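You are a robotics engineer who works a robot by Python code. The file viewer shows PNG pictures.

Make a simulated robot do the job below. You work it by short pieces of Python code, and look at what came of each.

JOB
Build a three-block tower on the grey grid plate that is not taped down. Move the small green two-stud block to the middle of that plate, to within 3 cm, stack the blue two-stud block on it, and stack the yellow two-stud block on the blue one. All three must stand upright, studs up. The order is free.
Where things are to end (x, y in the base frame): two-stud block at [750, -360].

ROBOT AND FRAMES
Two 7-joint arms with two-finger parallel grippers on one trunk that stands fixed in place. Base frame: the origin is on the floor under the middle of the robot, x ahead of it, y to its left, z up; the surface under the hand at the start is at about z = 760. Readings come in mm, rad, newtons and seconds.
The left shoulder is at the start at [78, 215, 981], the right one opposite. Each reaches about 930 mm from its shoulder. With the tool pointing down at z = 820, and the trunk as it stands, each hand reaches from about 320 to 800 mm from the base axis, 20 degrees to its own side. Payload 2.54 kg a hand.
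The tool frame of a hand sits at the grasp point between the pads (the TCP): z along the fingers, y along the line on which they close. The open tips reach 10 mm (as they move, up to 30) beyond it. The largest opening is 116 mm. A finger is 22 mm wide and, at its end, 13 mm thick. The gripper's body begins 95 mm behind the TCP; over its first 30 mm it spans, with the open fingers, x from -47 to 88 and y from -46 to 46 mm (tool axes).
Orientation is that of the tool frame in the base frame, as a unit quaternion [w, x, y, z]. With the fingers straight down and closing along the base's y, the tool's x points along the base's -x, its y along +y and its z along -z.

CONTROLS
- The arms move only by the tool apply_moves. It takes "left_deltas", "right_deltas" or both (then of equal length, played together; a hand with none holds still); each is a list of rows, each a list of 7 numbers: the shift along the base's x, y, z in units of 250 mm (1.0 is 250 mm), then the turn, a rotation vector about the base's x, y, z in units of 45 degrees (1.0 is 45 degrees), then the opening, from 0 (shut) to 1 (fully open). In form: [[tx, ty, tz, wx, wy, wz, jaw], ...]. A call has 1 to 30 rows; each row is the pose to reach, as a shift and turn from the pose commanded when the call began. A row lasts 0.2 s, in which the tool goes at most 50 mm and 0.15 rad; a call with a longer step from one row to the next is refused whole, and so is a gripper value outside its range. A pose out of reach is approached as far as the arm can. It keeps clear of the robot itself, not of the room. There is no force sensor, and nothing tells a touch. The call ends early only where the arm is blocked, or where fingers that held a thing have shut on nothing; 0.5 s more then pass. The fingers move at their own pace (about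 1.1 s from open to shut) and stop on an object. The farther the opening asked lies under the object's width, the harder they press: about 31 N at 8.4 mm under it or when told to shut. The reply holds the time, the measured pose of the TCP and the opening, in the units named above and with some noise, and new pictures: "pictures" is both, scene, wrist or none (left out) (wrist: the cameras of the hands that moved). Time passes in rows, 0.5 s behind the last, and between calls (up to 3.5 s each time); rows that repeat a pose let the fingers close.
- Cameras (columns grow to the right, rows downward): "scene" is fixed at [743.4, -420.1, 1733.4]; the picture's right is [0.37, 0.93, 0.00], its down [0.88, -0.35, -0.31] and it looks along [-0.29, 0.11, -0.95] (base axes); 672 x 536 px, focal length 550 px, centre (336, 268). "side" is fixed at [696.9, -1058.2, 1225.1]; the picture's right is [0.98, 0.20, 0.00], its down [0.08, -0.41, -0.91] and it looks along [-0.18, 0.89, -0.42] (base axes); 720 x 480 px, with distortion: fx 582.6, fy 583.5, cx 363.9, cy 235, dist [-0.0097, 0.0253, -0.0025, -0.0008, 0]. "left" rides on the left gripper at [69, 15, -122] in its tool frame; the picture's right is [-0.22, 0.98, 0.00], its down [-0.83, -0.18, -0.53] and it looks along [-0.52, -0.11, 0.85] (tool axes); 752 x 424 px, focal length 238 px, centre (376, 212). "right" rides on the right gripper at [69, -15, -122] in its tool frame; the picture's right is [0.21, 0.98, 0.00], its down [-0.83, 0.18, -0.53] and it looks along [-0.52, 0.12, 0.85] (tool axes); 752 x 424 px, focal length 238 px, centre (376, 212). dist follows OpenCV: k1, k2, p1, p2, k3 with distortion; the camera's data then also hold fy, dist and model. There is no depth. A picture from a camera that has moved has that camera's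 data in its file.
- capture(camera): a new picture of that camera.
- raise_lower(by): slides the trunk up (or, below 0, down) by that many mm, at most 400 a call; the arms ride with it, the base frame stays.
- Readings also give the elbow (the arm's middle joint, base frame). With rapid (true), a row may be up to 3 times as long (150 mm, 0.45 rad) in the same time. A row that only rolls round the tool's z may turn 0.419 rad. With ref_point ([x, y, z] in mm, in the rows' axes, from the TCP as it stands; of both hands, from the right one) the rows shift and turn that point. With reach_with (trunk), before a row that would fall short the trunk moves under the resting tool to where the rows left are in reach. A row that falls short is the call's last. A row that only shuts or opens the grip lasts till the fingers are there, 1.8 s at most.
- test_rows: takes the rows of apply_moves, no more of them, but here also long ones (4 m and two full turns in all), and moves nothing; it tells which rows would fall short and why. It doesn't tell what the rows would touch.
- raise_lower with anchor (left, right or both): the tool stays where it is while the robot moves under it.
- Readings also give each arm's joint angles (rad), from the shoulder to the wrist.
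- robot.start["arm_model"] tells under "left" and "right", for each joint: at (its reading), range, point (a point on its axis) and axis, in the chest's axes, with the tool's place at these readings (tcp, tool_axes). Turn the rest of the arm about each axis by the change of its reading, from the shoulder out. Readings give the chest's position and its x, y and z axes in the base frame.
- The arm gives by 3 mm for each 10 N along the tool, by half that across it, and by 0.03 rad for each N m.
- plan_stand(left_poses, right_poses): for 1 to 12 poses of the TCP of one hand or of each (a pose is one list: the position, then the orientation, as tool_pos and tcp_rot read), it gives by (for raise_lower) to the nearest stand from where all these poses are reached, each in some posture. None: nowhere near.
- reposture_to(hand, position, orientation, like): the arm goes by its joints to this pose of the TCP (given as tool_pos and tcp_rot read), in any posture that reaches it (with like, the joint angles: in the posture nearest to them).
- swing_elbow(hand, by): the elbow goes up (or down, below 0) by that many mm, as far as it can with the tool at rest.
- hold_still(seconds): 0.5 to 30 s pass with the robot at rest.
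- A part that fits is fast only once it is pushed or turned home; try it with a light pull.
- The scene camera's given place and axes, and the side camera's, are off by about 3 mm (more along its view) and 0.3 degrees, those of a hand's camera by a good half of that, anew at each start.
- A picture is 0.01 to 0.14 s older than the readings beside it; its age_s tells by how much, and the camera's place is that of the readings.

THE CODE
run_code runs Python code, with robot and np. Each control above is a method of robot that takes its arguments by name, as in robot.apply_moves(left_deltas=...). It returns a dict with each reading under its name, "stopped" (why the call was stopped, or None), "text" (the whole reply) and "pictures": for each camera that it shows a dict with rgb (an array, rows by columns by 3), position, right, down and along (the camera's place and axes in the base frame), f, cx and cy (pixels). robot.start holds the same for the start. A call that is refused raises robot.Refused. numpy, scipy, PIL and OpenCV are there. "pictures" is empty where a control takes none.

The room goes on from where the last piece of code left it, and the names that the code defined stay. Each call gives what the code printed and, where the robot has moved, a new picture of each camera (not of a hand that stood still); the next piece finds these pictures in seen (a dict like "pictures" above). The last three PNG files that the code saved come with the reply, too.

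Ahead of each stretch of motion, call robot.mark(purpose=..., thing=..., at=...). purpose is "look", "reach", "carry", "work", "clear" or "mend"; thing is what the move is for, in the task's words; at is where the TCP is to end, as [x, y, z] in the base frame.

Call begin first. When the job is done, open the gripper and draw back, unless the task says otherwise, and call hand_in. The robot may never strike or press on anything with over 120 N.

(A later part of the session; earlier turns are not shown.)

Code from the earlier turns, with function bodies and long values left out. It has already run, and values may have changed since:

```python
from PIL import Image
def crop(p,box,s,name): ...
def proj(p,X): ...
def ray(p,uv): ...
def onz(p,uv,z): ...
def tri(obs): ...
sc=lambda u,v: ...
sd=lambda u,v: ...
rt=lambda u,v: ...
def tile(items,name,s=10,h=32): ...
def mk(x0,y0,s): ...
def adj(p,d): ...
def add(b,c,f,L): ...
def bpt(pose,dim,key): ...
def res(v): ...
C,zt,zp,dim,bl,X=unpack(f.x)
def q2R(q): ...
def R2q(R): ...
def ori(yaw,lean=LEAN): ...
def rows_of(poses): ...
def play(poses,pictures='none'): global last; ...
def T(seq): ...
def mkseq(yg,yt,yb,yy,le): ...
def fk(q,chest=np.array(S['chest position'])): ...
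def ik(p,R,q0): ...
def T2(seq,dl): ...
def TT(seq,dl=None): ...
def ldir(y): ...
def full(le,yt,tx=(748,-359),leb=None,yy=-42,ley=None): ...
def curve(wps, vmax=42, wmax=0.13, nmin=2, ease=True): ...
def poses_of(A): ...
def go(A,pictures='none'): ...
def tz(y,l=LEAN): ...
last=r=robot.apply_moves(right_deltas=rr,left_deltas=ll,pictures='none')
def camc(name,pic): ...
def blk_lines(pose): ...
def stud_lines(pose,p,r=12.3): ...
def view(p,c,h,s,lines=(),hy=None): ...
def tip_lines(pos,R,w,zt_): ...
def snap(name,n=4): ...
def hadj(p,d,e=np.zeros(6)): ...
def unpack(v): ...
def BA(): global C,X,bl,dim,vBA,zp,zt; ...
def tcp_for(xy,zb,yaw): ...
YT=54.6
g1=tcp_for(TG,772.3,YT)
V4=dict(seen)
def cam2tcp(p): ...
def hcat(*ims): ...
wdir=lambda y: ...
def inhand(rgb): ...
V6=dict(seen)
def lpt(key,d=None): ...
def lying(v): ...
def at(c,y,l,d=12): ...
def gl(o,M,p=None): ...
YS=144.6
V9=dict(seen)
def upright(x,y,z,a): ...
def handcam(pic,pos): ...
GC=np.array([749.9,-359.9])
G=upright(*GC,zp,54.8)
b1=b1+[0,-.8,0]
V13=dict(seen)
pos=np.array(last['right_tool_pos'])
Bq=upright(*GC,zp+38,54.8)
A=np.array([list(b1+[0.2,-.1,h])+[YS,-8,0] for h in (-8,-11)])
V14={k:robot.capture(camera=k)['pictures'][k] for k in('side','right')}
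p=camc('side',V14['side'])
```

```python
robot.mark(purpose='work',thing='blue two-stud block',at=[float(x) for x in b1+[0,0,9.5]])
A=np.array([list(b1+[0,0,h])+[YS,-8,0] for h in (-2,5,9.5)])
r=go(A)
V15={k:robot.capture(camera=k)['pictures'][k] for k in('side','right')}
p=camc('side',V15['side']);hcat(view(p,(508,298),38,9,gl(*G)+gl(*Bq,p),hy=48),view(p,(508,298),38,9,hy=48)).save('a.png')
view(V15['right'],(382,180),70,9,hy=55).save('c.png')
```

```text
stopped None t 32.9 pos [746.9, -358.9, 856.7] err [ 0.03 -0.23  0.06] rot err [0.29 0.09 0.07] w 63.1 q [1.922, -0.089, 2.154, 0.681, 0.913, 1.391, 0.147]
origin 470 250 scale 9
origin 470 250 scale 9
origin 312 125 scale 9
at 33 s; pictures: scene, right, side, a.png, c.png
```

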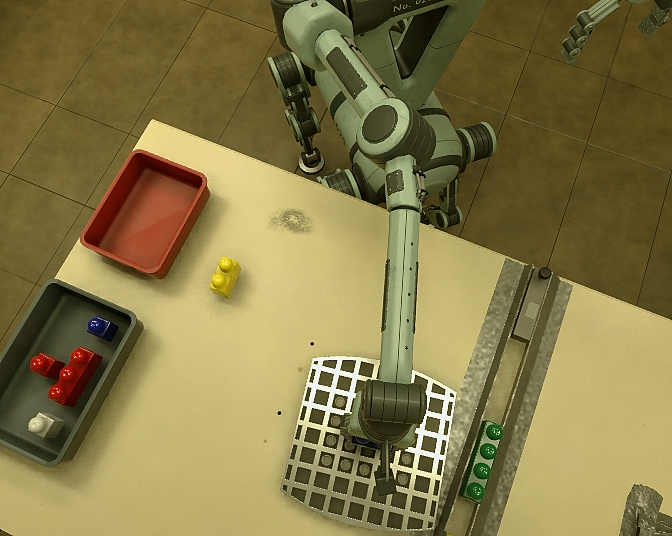

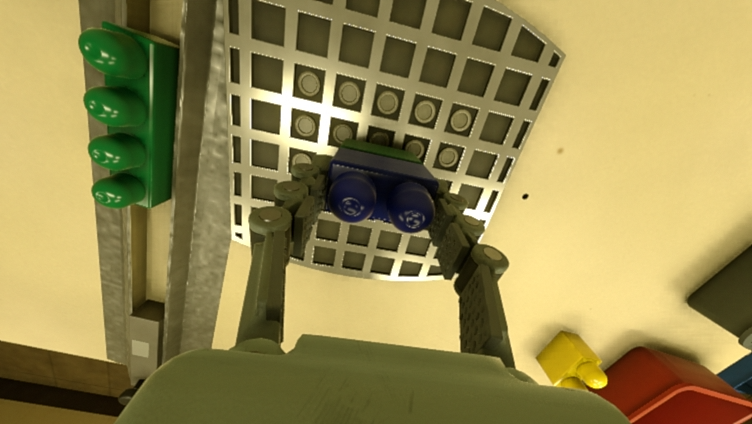

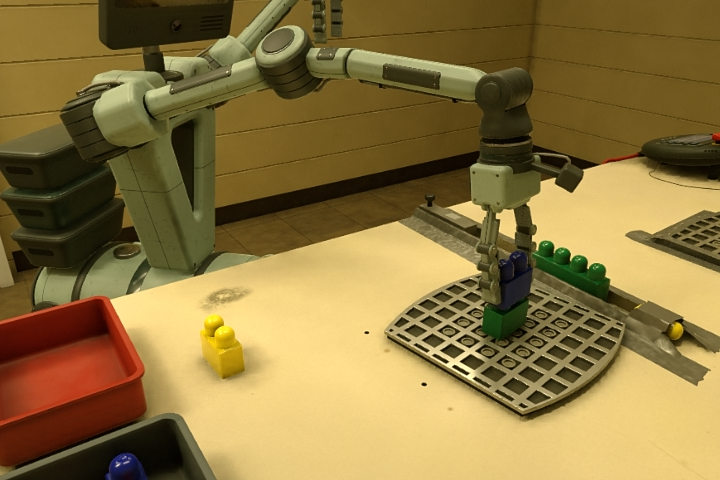

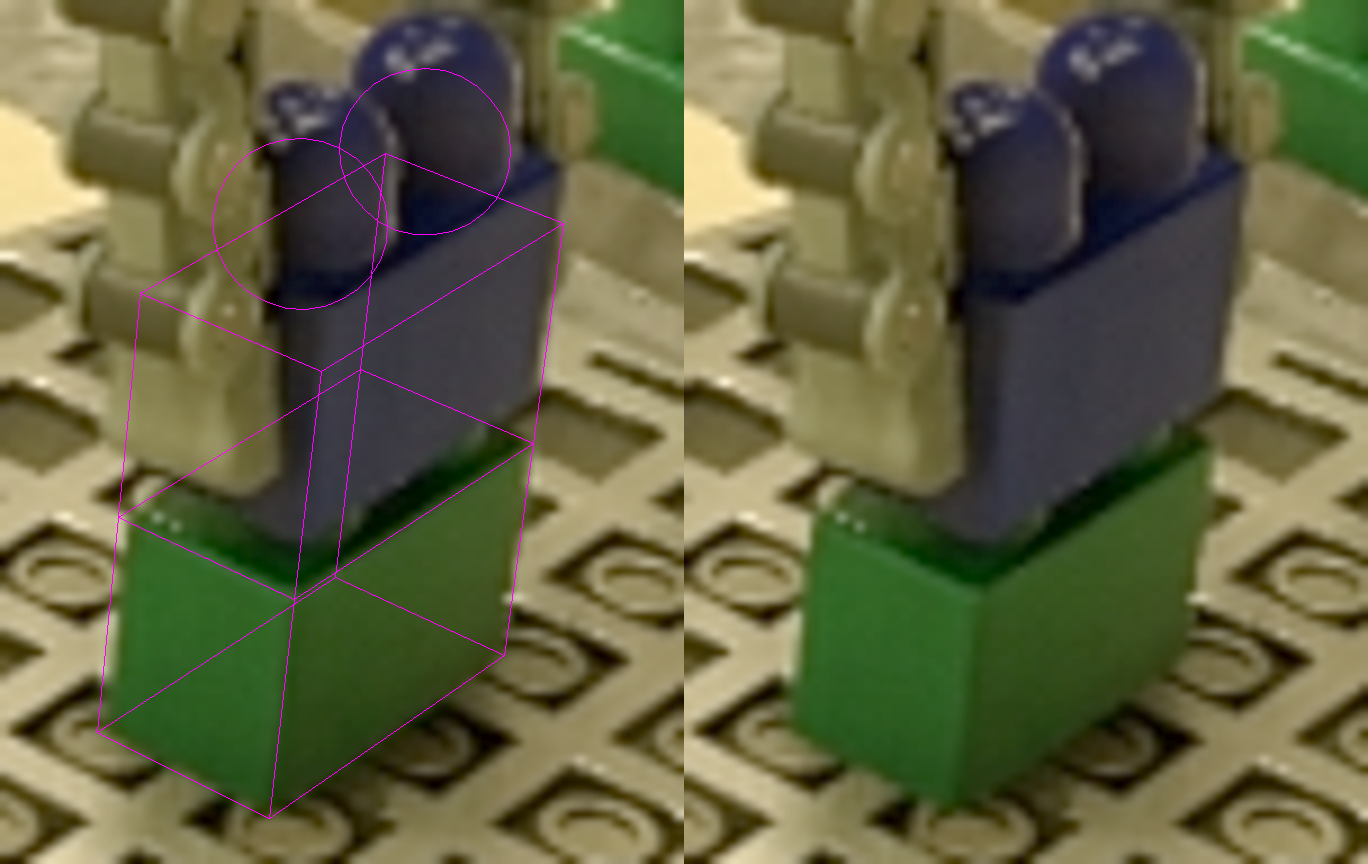

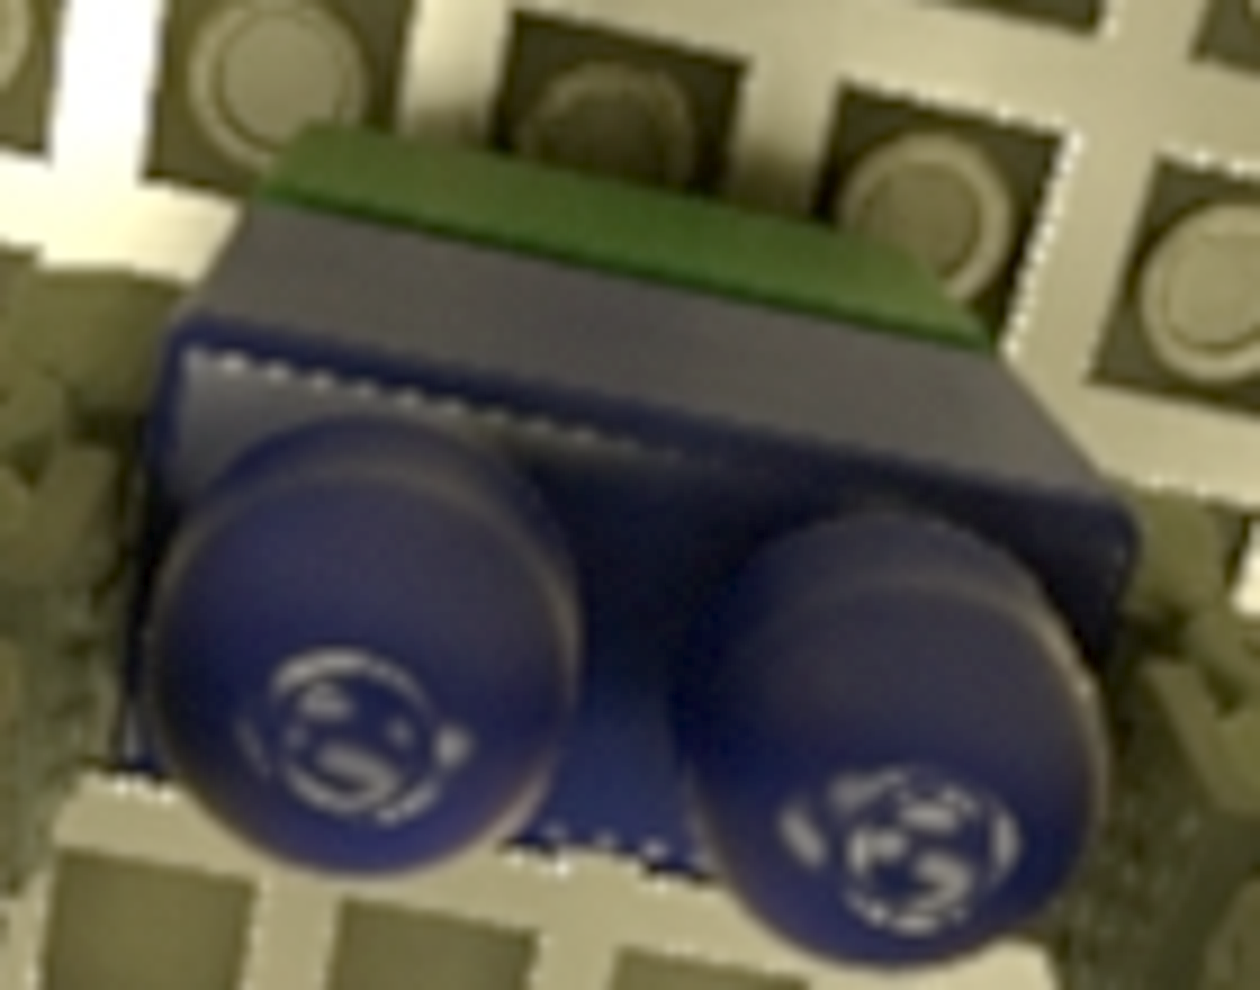

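```python
from scipy.ndimage import map_coordinates
def prof(pic,face,zs,c=GC,yaw=54.8):
    p=camc('side',pic);l=ldir(yaw);w=wdir(yaw);out=[]
    for z in zs:
        base=np.array([*c,z])
        Q=[base-15.5*w+t*l for t in np.linspace(-24,24,60)] if face=='side' else [base-31.4*l+t*w for t in np.linspace(-11,-2,30)]
        uv=proj(p,Q)-.5
        out.append([map_coordinates(np.array(p['rgb'],float)[:,:,k],[uv[:,1],uv[:,0]],order=1).mean() for k in range(3)])
    return np.array(out)
zs=np.arange(768,868,1.)
a,b,c=prof(V4['side'],'side',zs),prof(V14['side'],'side',zs),prof(V15['side'],'side',zs)
for i,z in enumerate(zs):
    if z<780 or 806<z<826 or z>848: print(z,a[i].round(),b[i].round(),c[i].round())
def sharp(rgb,c,h,s,g=.5):
    x0,y0=c[0]-h,c[1]-h
    im=Image.fromarray(np.array(rgb,dtype=np.uint8)).crop((x0,y0,x0+2*h,y0+2*h)).resize((2*h*s,2*h*s),Image.LANCZOS)
    return im.point(lambda v:min(255,int(300*(v/255)**g)))
sharp(V9['right']['rgb'],(385,175),62,9,.7).save('a.png')
sharp(snap('side',8)['rgb'],(507,305),36,14,.6).save('b.png')
sharp(snap('right',8)['rgb'],(382,185),62,9,.5).save('c.png')
```

```text
768.0 [42. 37. 15.] [27. 24.  8.] [26. 23.  7.]
769.0 [37. 33. 12.] [24. 22.  6.] [23. 21.  5.]
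770.0 [34. 31. 11.] [21. 21.  5.] [20. 20.  5.]
771.0 [31. 30. 10.] [20. 22.  5.] [19. 21.  4.]
772.0 [28. 29.  8.] [20. 24.  5.] [19. 23.  4.]
773.0 [27. 30.  8.] [21. 28.  6.] [20. 27.  6.]
774.0 [27. 33.  8.] [22. 31.  7.] [21. 31.  7.]
775.0 [27. 35.  9.] [22. 34.  7.] [22. 33.  7.]
776.0 [27. 37.  9.] [22. 35.  7.] [22. 35.  7.]
777.0 [27. 39.  9.] [22. 36.  7.] [21. 36.  7.]
778.0 [27. 40.  9.] [23. 37.  7.] [22. 37.  7.]
779.0 [28. 41. 10.] [23. 38.  8.] [22. 38.  8.]
807.0 [39. 61. 18.] [34. 57. 16.] [33. 57. 16.]
808.0 [38. 62. 18.] [34. 57. 17.] [34. 58. 17.]
809.0 [37. 62. 18.] [34. 56. 18.] [33. 57. 18.]
810.0 [34. 62. 17.] [32. 52. 17.] [31. 53. 17.]
811.0 [29. 62. 16.] [26. 44. 14.] [24. 45. 13.]
812.0 [24. 61. 14.] [16. 31.  7.] [14. 31.  6.]
813.0 [19. 60. 12.] [ 8. 19.  3.] [ 5. 20.  1.]
814.0 [17. 62. 12.] [ 7. 15.  5.] [ 2. 14.  0.]
815.0 [20. 66. 16.] [16. 21. 15.] [ 3. 14.  0.]
816.0 [24. 70. 20.] [27. 29. 27.] [ 6. 16.  2.]
817.0 [27. 70. 21.] [33. 34. 34.] [10. 19.  5.]
818.0 [28. 67. 19.] [34. 34. 36.] [15. 22. 10.]
819.0 [29. 64. 17.] [34. 33. 37.] [21. 27. 17.]
820.0 [33. 63. 18.] [34. 33. 37.] [28. 32. 25.]
821.0 [40. 67. 23.] [34. 32. 37.] [32. 34. 32.]
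822.0 [48. 72. 28.] [34. 32. 37.] [34. 35. 35.]
823.0 [54. 75. 32.] [34. 32. 37.] [34. 34. 36.]
824.0 [57. 76. 33.] [34. 32. 37.] [34. 33. 37.]
825.0 [59. 76. 33.] [34. 32. 37.] [34. 33. 37.]
849.0 [114. 135.  77.] [34. 32. 37.] [33. 32. 37.]
850.0 [115. 134.  77.] [34. 32. 37.] [34. 32. 37.]
851.0 [117. 135.  79.] [34. 32. 38.] [34. 32. 37.]
852.0 [117. 133.  77.] [33. 31. 38.] [34. 32. 37.]
853.0 [115. 129.  75.] [30. 29. 36.] [34. 32. 37.]
854.0 [114. 125.  72.] [24. 24. 33.] [34. 32. 38.]
855.0 [114. 121.  70.] [16. 15. 26.] [34. 32. 38.]
856.0 [117. 119.  70.] [ 9.  9. 20.] [33. 32. 38.]
857.0 [122. 120.  73.] [ 8.  8. 19.] [31. 30. 37.]
858.0 [128. 122.  76.] [10. 11. 21.] [26. 25. 35.]
859.0 [130. 121.  77.] [14. 14. 23.] [17. 17. 28.]
860.0 [127. 117.  74.] [18. 17. 24.] [10. 10. 22.]
861.0 [123. 112.  70.] [21. 19. 24.] [ 7.  8. 21.]
862.0 [121. 109.  69.] [23. 20. 23.] [ 9. 10. 22.]
863.0 [119. 108.  67.] [24. 21. 22.] [13. 13. 25.]
864.0 [118. 107.  66.] [25. 22. 21.] [17. 17. 26.]
865.0 [119. 108.  67.] [27. 23. 21.] [20. 19. 26.]
866.0 [119. 108.  67.] [28. 24. 22.] [22. 20. 26.]
867.0 [116. 104.  63.] [30. 26. 22.] [24. 21. 24.]
[[ 798.9 -377.9  986.6]
 [ 798.9 -377.9  986.6]
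 [ 798.9 -377.9  986.6]
 [ 798.9 -377.9  986.6]
 [ 798.9 -377.9  986.6]
 [ 798.9 -377.9  986.6]
 [ 798.9 -377.9  986.6]
 [ 798.9 -377.9  986.6]]
at 33 s; pictures: a.png, b.png, c.png
```

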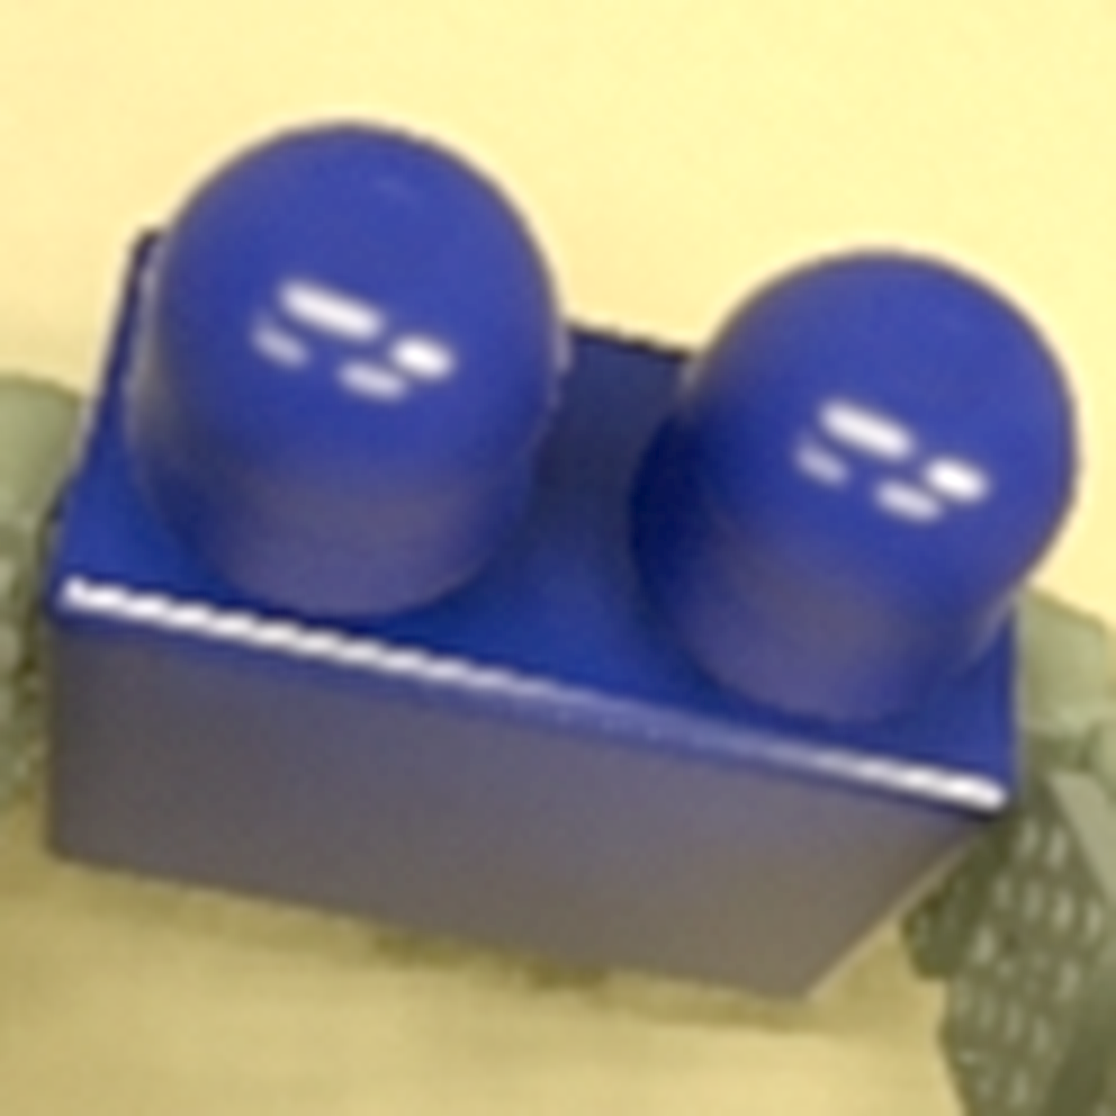

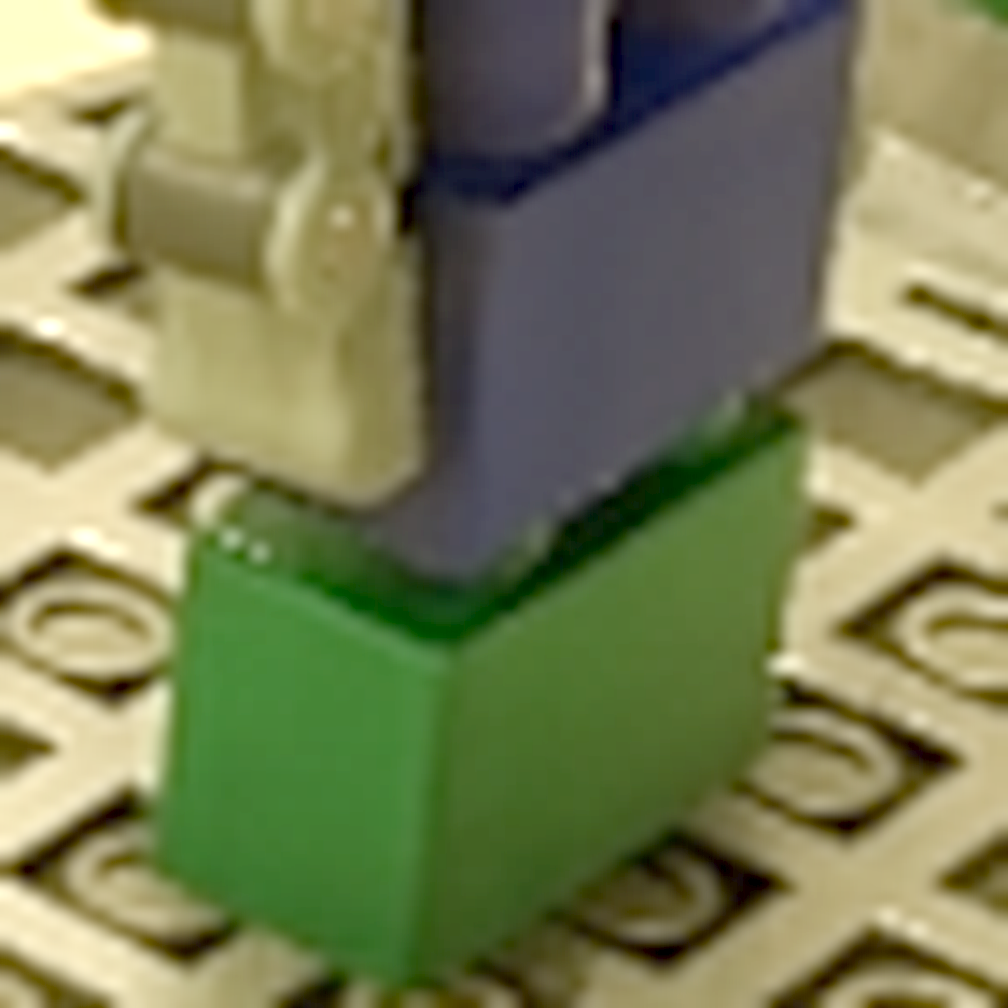

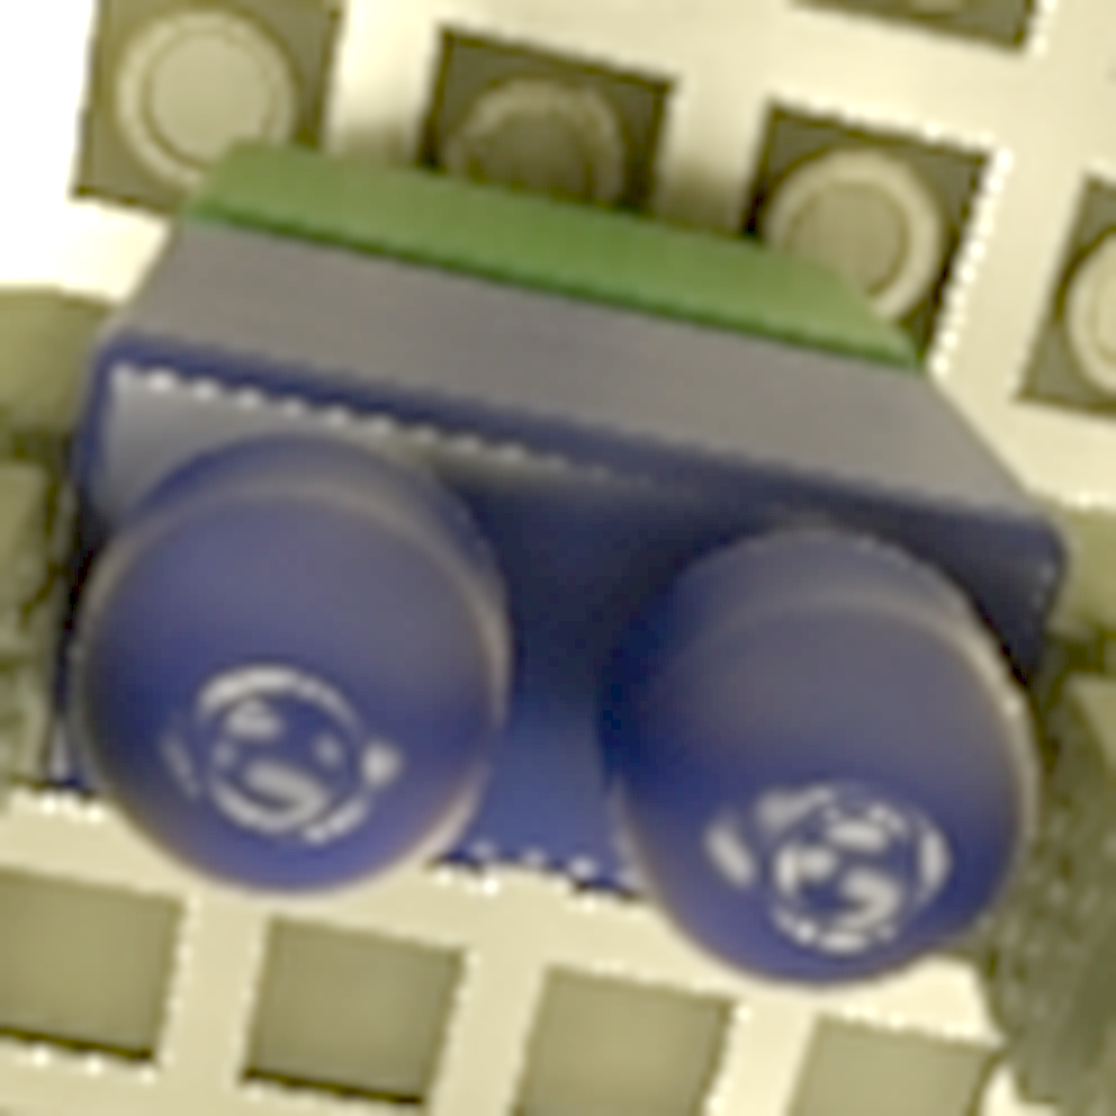

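```python
b2=b1-0.6*ldir(YS)
robot.mark(purpose='work',thing='blue two-stud block',at=[float(x) for x in b2+[0,0,3]])
A=np.array([list(b1+[0,0,h])+[YS,-8,0] for h in (20,30)]+[list(b2+[0,0,h])+[YS,-8,0] for h in (30,20,11,5,0,-5,-10,-13)])
r=go(A)
V16={k:robot.capture(camera=k)['pictures'][k] for k in('side','right')}
b=prof(V16['side'],'side',zs)
for i,z in enumerate(zs):
    if 808<z<820 or 850<z<860: print(z,b[i].round())
sharp(snap('side',6)['rgb'],(507,305),36,14,.6).save('b.png')
sharp(V16['right']['rgb'],(382,185),62,9,.5).save('c.png')
```

```text
stopped None t 35.1 pos [747.7, -359.5, 851.5] err [ 0.34 -0.48 17.36] rot err [-0.36 -0.79  0.14] w 63.1 q [1.911, -0.101, 2.143, 0.703, 0.929, 1.363, 0.136]
809.0 [33. 54. 18.]
810.0 [29. 48. 16.]
811.0 [20. 36. 10.]
812.0 [10. 23.  4.]
813.0 [ 7. 16.  3.]
814.0 [13. 19. 11.]
815.0 [25. 28. 24.]
816.0 [33. 34. 33.]
817.0 [35. 34. 36.]
818.0 [35. 33. 37.]
819.0 [34. 33. 37.]
851.0 [33. 32. 38.]
852.0 [32. 31. 38.]
853.0 [29. 28. 36.]
854.0 [22. 22. 31.]
855.0 [13. 13. 24.]
856.0 [ 7.  8. 20.]
857.0 [ 8.  8. 20.]
858.0 [11. 11. 22.]
859.0 [15. 15. 24.]
at 35 s; pictures: scene, right, side, b.png, c.png
```

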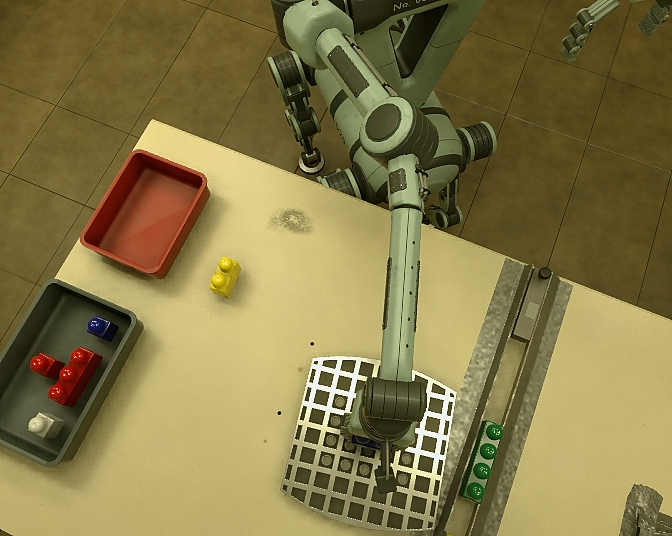

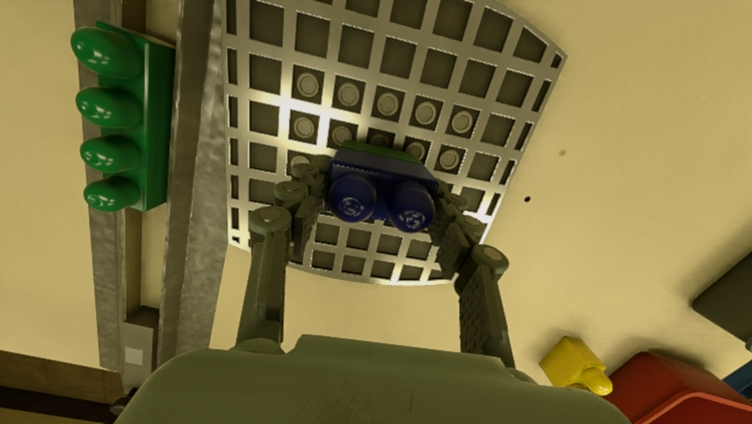

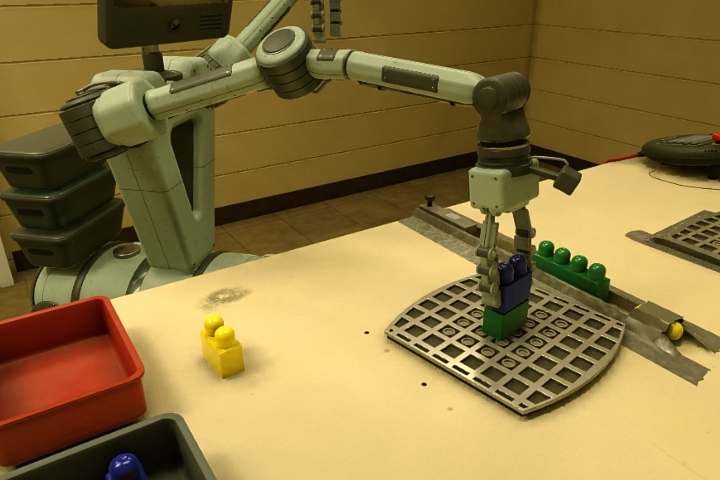

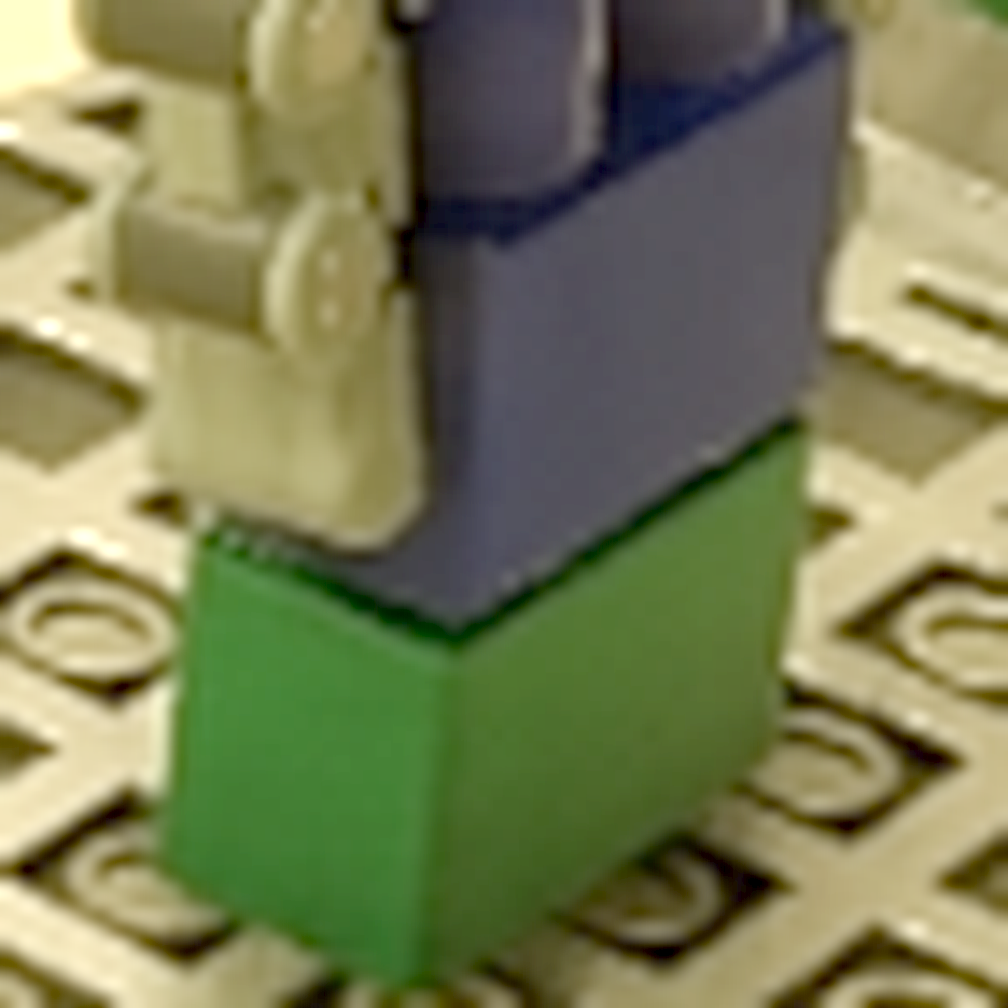

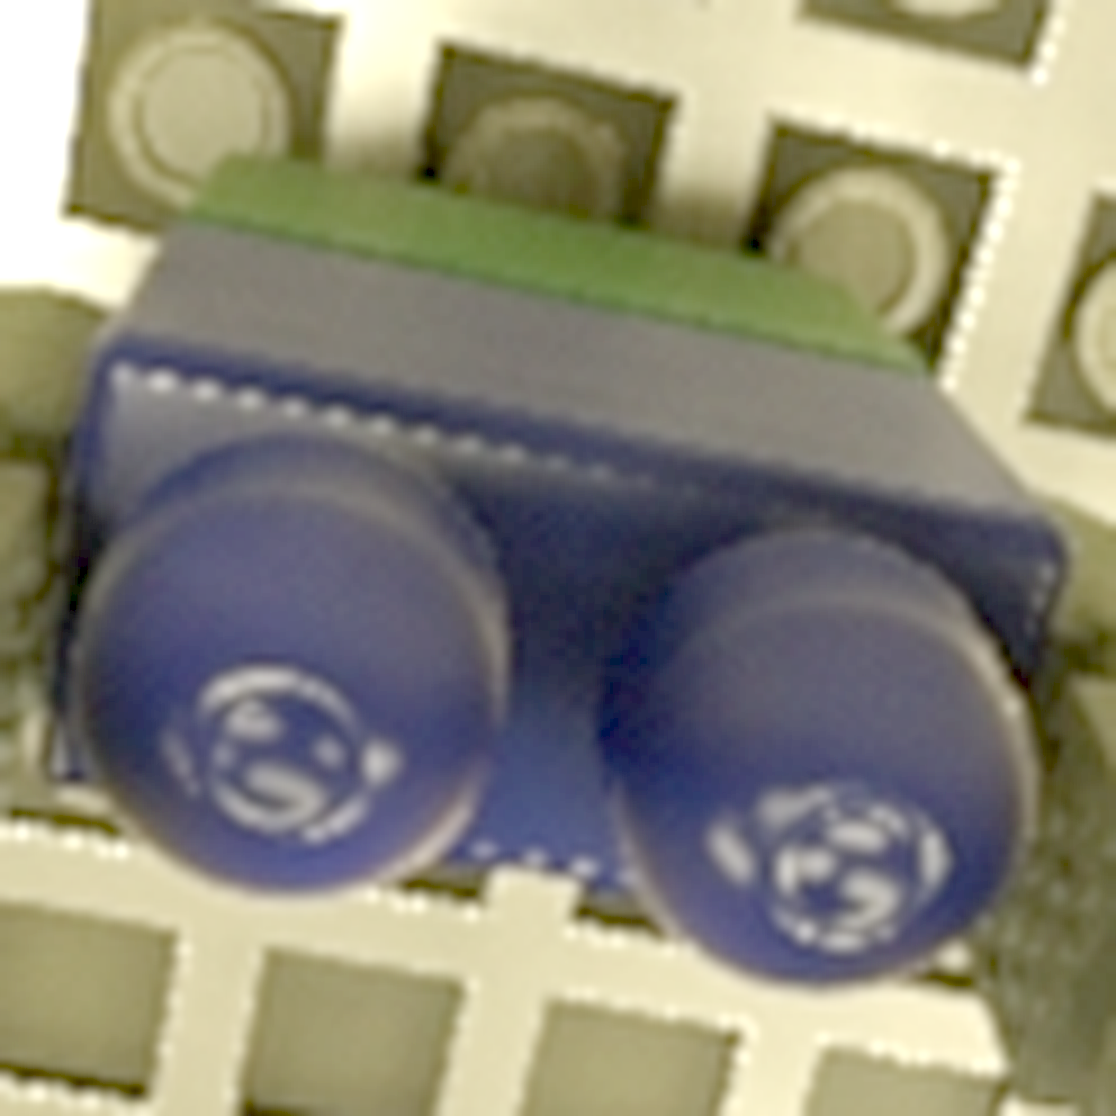

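```python
robot.mark(purpose='work',thing='blue two-stud block',at=[float(x) for x in b2+[0,0,8.5]])
A=np.array([list(b2+[0,0,h])+[YS,-8,0] for h in (-4,4,8.5)])
r=go(A)
V17={k:snap(k,1) for k in('side','right')}
b=prof(V17['side'],'side',zs)
for i,z in enumerate(zs):
    if 808<z<824 or 852<z<863: print(z,b[i].round())
sharp(V17['side']['rgb'],(507,305),36,14,.6).save('b.png')
# body height from the silhouette of the block while it lay on its side
p=camc('side',V6['side']);o,M=lying([543.9,-282.5,np.radians(4.6)])
us=np.arange(-4,45,.25);v=[]
for u_ in us:
    uv=proj(p,[o+M@[t,15.5,u_] for t in np.linspace(17,26,12)])-.5
    v.append(map_coordinates(np.array(p['rgb'],float)[:,:,0],[uv[:,1],uv[:,0]],order=1).mean())
v=np.array(v)
for g_ in(1,2.2):
    w_=v**g_;m=w_<(w_[0]+w_[len(w_)//2])/2;print(g_,us[m].min(),us[m].max())
```

```text
stopped None t 36.1 pos [747.6, -359.9, 854.6] err [ 0.24 -0.88 -1.04] rot err [ 0.36 -0.05  0.19] w 63.1 q [1.915, -0.091, 2.14, 0.681, 0.929, 1.393, 0.143]
[[ 799.4 -379.5  984.7]]
809.0 [34. 57. 18.]
810.0 [31. 52. 17.]
811.0 [24. 43. 13.]
812.0 [13. 29.  5.]
813.0 [ 4. 17.  1.]
814.0 [ 1. 11.  0.]
815.0 [ 3. 11.  1.]
816.0 [ 7. 14.  5.]
817.0 [16. 21. 14.]
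818.0 [25. 28. 24.]
819.0 [31. 33. 32.]
820.0 [33. 34. 35.]
821.0 [33. 33. 36.]
822.0 [33. 32. 37.]
823.0 [33. 32. 37.]
853.0 [35. 33. 38.]
854.0 [34. 32. 38.]
855.0 [32. 31. 38.]
856.0 [28. 27. 35.]
857.0 [20. 19. 29.]
858.0 [11. 11. 22.]
859.0 [ 7.  7. 19.]
860.0 [ 8.  8. 20.]
861.0 [12. 12. 22.]
862.0 [16. 15. 24.]
1 0.75 39.25
2.2 0.5 39.75
at 36 s; pictures: scene, right, side, b.png
```

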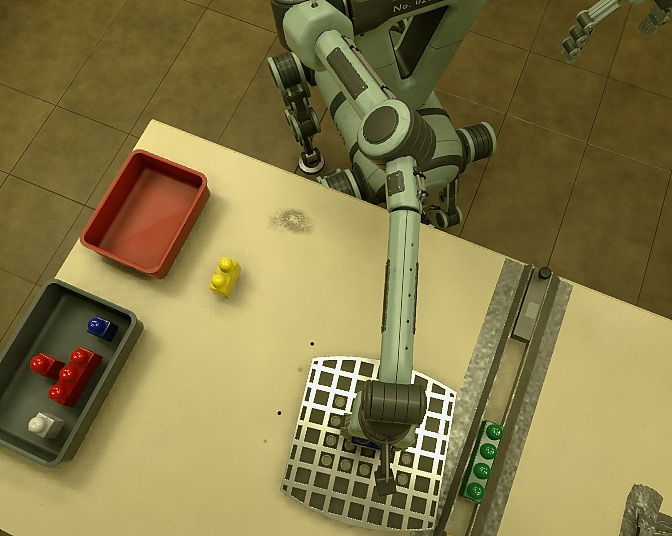

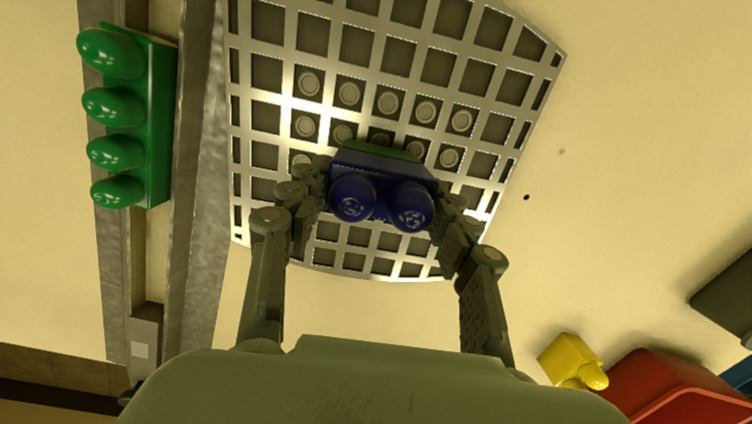

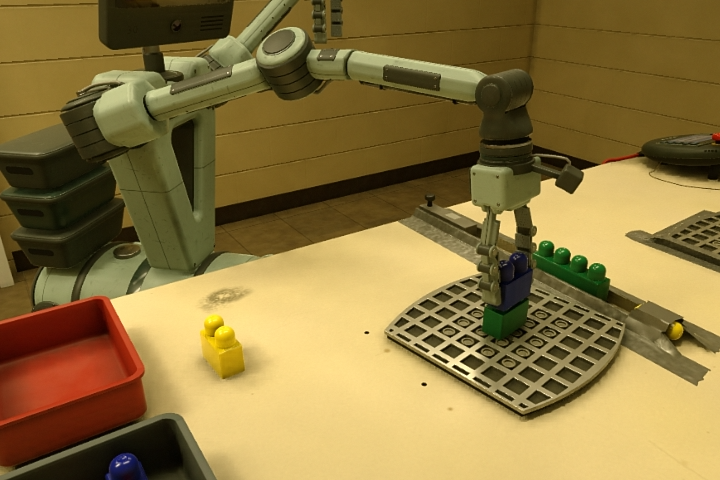

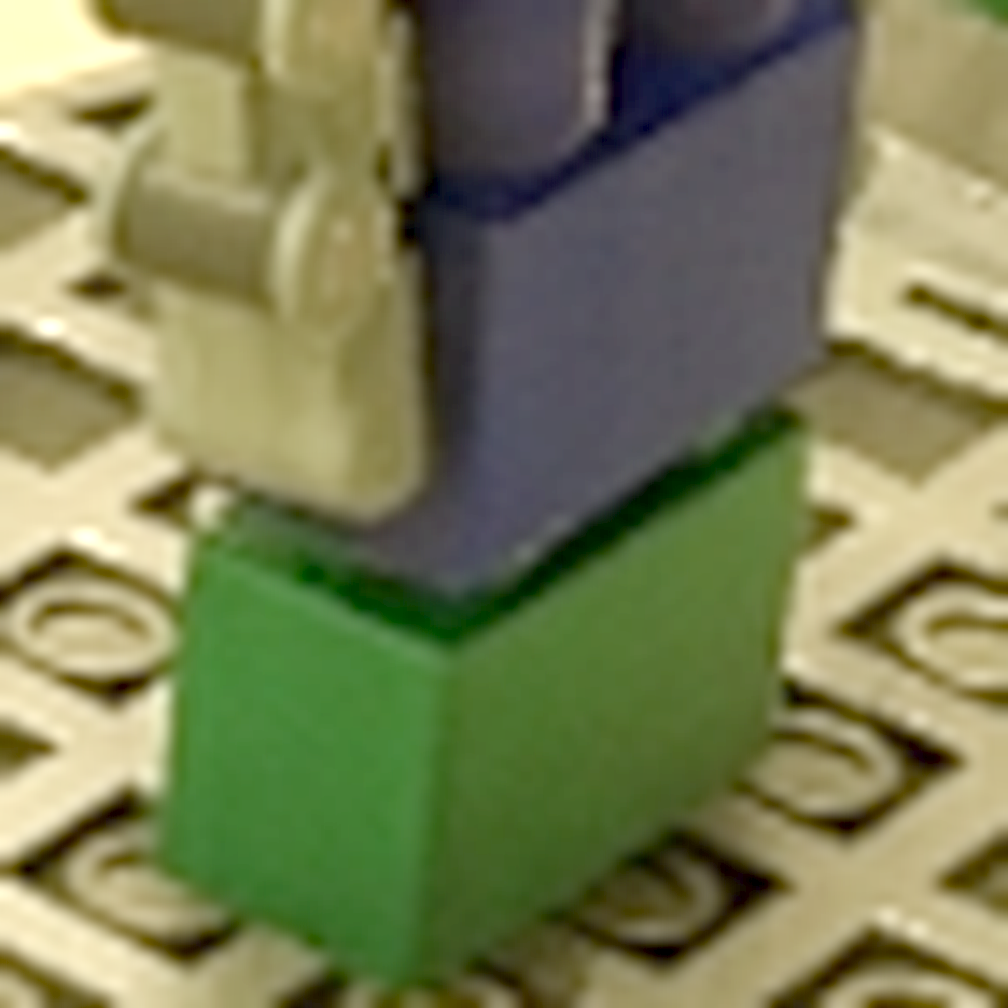

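```python
sc_,sd_=camc('scene',seen['scene']),camc('side',seen['side'])
cr=[tri([(sc_,a),(sd_,b)]) for a,b in[((207,177),(105,297)),((162,277),(143,374)),((142,315),(177,415))]];print(cr)
YY=137.7
y0=tcp_for((395.8,-495.1),760.4,YY); ypre=y0-tz(YY)*65
a_,b_=cr[0][0][:2],cr[1][0][:2];e=(b_-a_)/np.linalg.norm(b_-a_);q_=y0[:2]-a_;dist=abs(e[0]*q_[1]-e[1]*q_[0]);print('red rim distance',dist)
assert dist>68
A1=np.array([list(b2+[0,0,4.5])+[YS,-8,0],list(b2+[0,0,2])+[YS,-8,0]])
robot.mark(purpose='work',thing='blue two-stud block',at=[float(x) for x in b2+[0,0,3]])
go(A1)
robot.mark(purpose='clear',thing='blue two-stud block',at=[float(x) for x in b2+[0,0,2]])
go(np.array([list(b2+[0,0,2])+[YS,-8,.7]]))
A=curve([list(b2+[-4,3,48])+[YS,-8,.7],[715,-362,928,YS,-6,.7],[560,-445,912,141,9,.55],list(ypre)+[YY,22,.5]],vmax=45);print(A)
t=TT(poses_of(np.vstack([A,list(y0)+[YY,22,.5],[420,-500,860,130,22,.5],list(g1+[0,0,118])+[YT,22,.1],list(g1+[0,0,75])+[YT,22,.1]])));print(t);assert 'every row' in t
robot.mark(purpose='reach',thing='yellow two-stud block',at=[float(x) for x in y0])
r=go(A)
```

```text
[(array([ 213.95, -461.51,  818.48]), [array([0.6, 0.7]), array([-1.2, -0.4])]), (array([ 358.62, -597.34,  813.34]), [array([-2.5, -3.1]), array([6.2, 1.7])]), (array([ 417.52, -646.47,  810.86]), [array([-0.1, -0.1]), array([0.2, 0.1])])]
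red rim distance 100.09155867085495
stopped None t 36.8 pos [745.9, -358.3, 850.8] err [-1.46  0.72  1.66] rot err [0.03 0.05 0.16] w 63.1 q [1.911, -0.096, 2.14, 0.689, 0.93, 1.382, 0.14]
stopped None t 37.5 pos [746.8, -359.2, 847.2] err [-0.56 -0.18 -1.94] rot err [0.03 0.05 0.16] w 81.3 q [1.909, -0.099, 2.14, 0.698, 0.932, 1.375, 0.138]
[[ 746.58 -356.79  869.77  144.6    -8.      0.7 ]
 [ 740.12 -356.45  904.27  144.6    -7.84    0.7 ]
 [ 709.93 -363.47  927.97  144.59   -5.6     0.7 ]
 [ 671.95 -380.1   926.09  144.04   -2.17    0.67]
 [ 635.95 -400.57  922.61  143.11    1.41    0.63]
 [ 600.57 -421.93  918.14  142.09    5.01    0.59]
 [ 564.83 -442.45  912.78  141.12    8.54    0.55]
 [ 528.58 -461.22  905.03  140.27   11.95    0.53]
 [ 493.07 -479.32  893.3   139.44   15.25    0.52]
 [ 458.29 -496.79  878.71  138.62   18.44    0.51]
 [ 432.6  -509.52  866.49  138.02   20.77    0.5 ]
 [ 418.99 -516.2   859.67  137.7    22.      0.5 ]]
every row is in reach
stopped None t 40.5 pos [420.4, -517.0, 859.0] err [ 1.41 -0.8  -0.67] rot err [0.24 0.14 0.24] w 57.0 q [2.206, 0.127, 2.059, 1.4, 0.623, 1.573, -0.456]
at 41 s; pictures: scene, right, side
```

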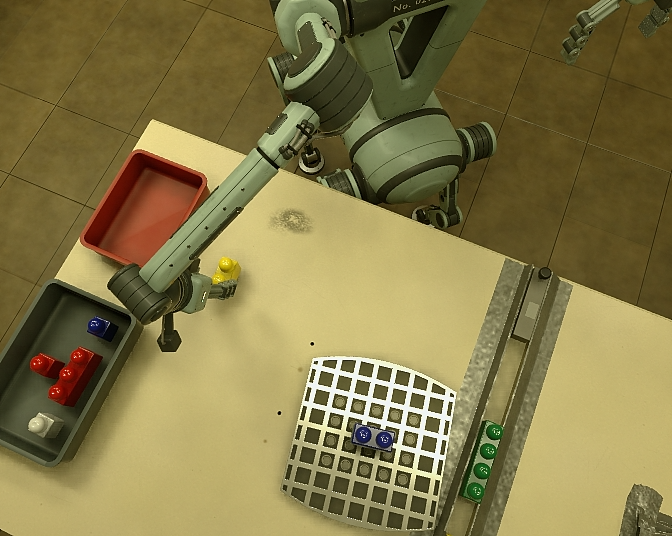

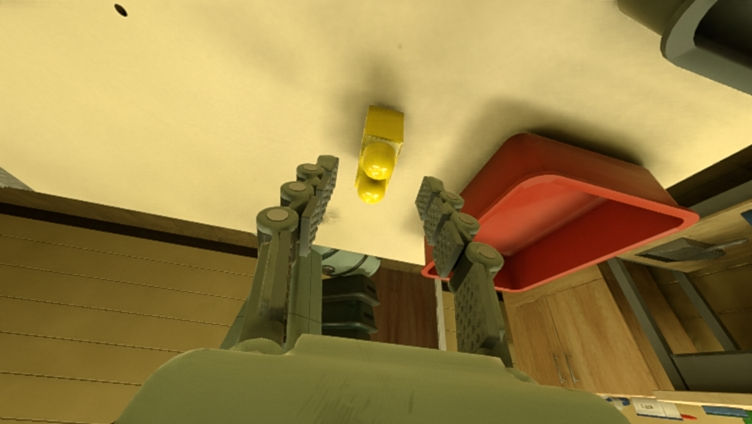

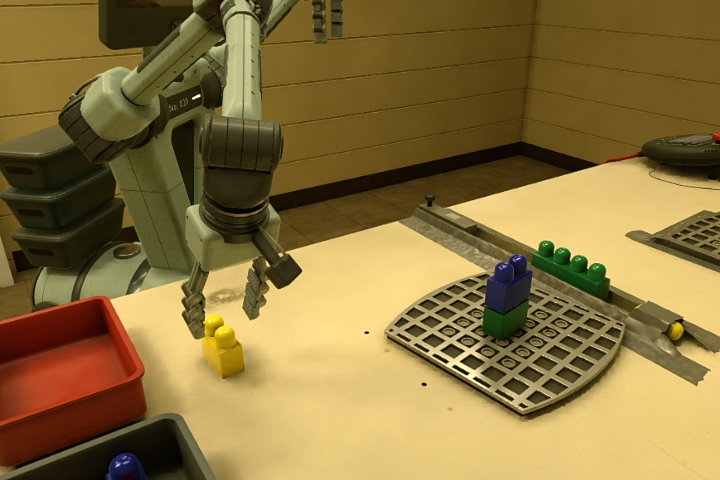

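```python
V18=dict(seen); pos=np.array(last['right_tool_pos']);R=q2R(last['right_tcp_rot'])
dim=np.array([62.5,30.8,39.3,50.3,32])
G=upright(*GC,zp,54.8);Bq=upright(*GC,zp+41.7,54.8)
p=camc('side',snap('side'));a=view(p,(508,298),36,9,gl(*G)+gl(*Bq,p),hy=48);a2=view(p,(508,298),36,9,hy=48)
b=prof(snap('side'),'side',zs)
for i,z in enumerate(zs):
    if 808<z<820 or 850<z<858: print(z,b[i].round())
hcat(a,a2).save('a.png')
p=camc('scene',snap('scene'));view(p,(373,437),34,11,gl(*Bq,p)).save('b.png')
p=handcam(V18['right'],pos);view(p,(380,155),60,9,gl(*upright(395.8,-495.1,zt,137.9),p)).save('c.png')
```

```text
origin 472 250 scale 9
origin 472 250 scale 9
809.0 [36. 58. 20.]
810.0 [33. 53. 19.]
811.0 [26. 43. 14.]
812.0 [15. 28.  6.]
813.0 [ 7. 17.  3.]
814.0 [10. 16.  8.]
815.0 [21. 25. 20.]
816.0 [32. 33. 31.]
817.0 [36. 36. 37.]
818.0 [37. 36. 38.]
819.0 [36. 35. 38.]
851.0 [34. 33. 42.]
852.0 [32. 31. 44.]
853.0 [28. 28. 45.]
854.0 [21. 23. 46.]
855.0 [16. 19. 46.]
856.0 [16. 19. 50.]
857.0 [21. 24. 55.]
origin 339 403 scale 11
origin 320 95 scale 9
at 41 s; pictures: a.png, b.png, c.png
```

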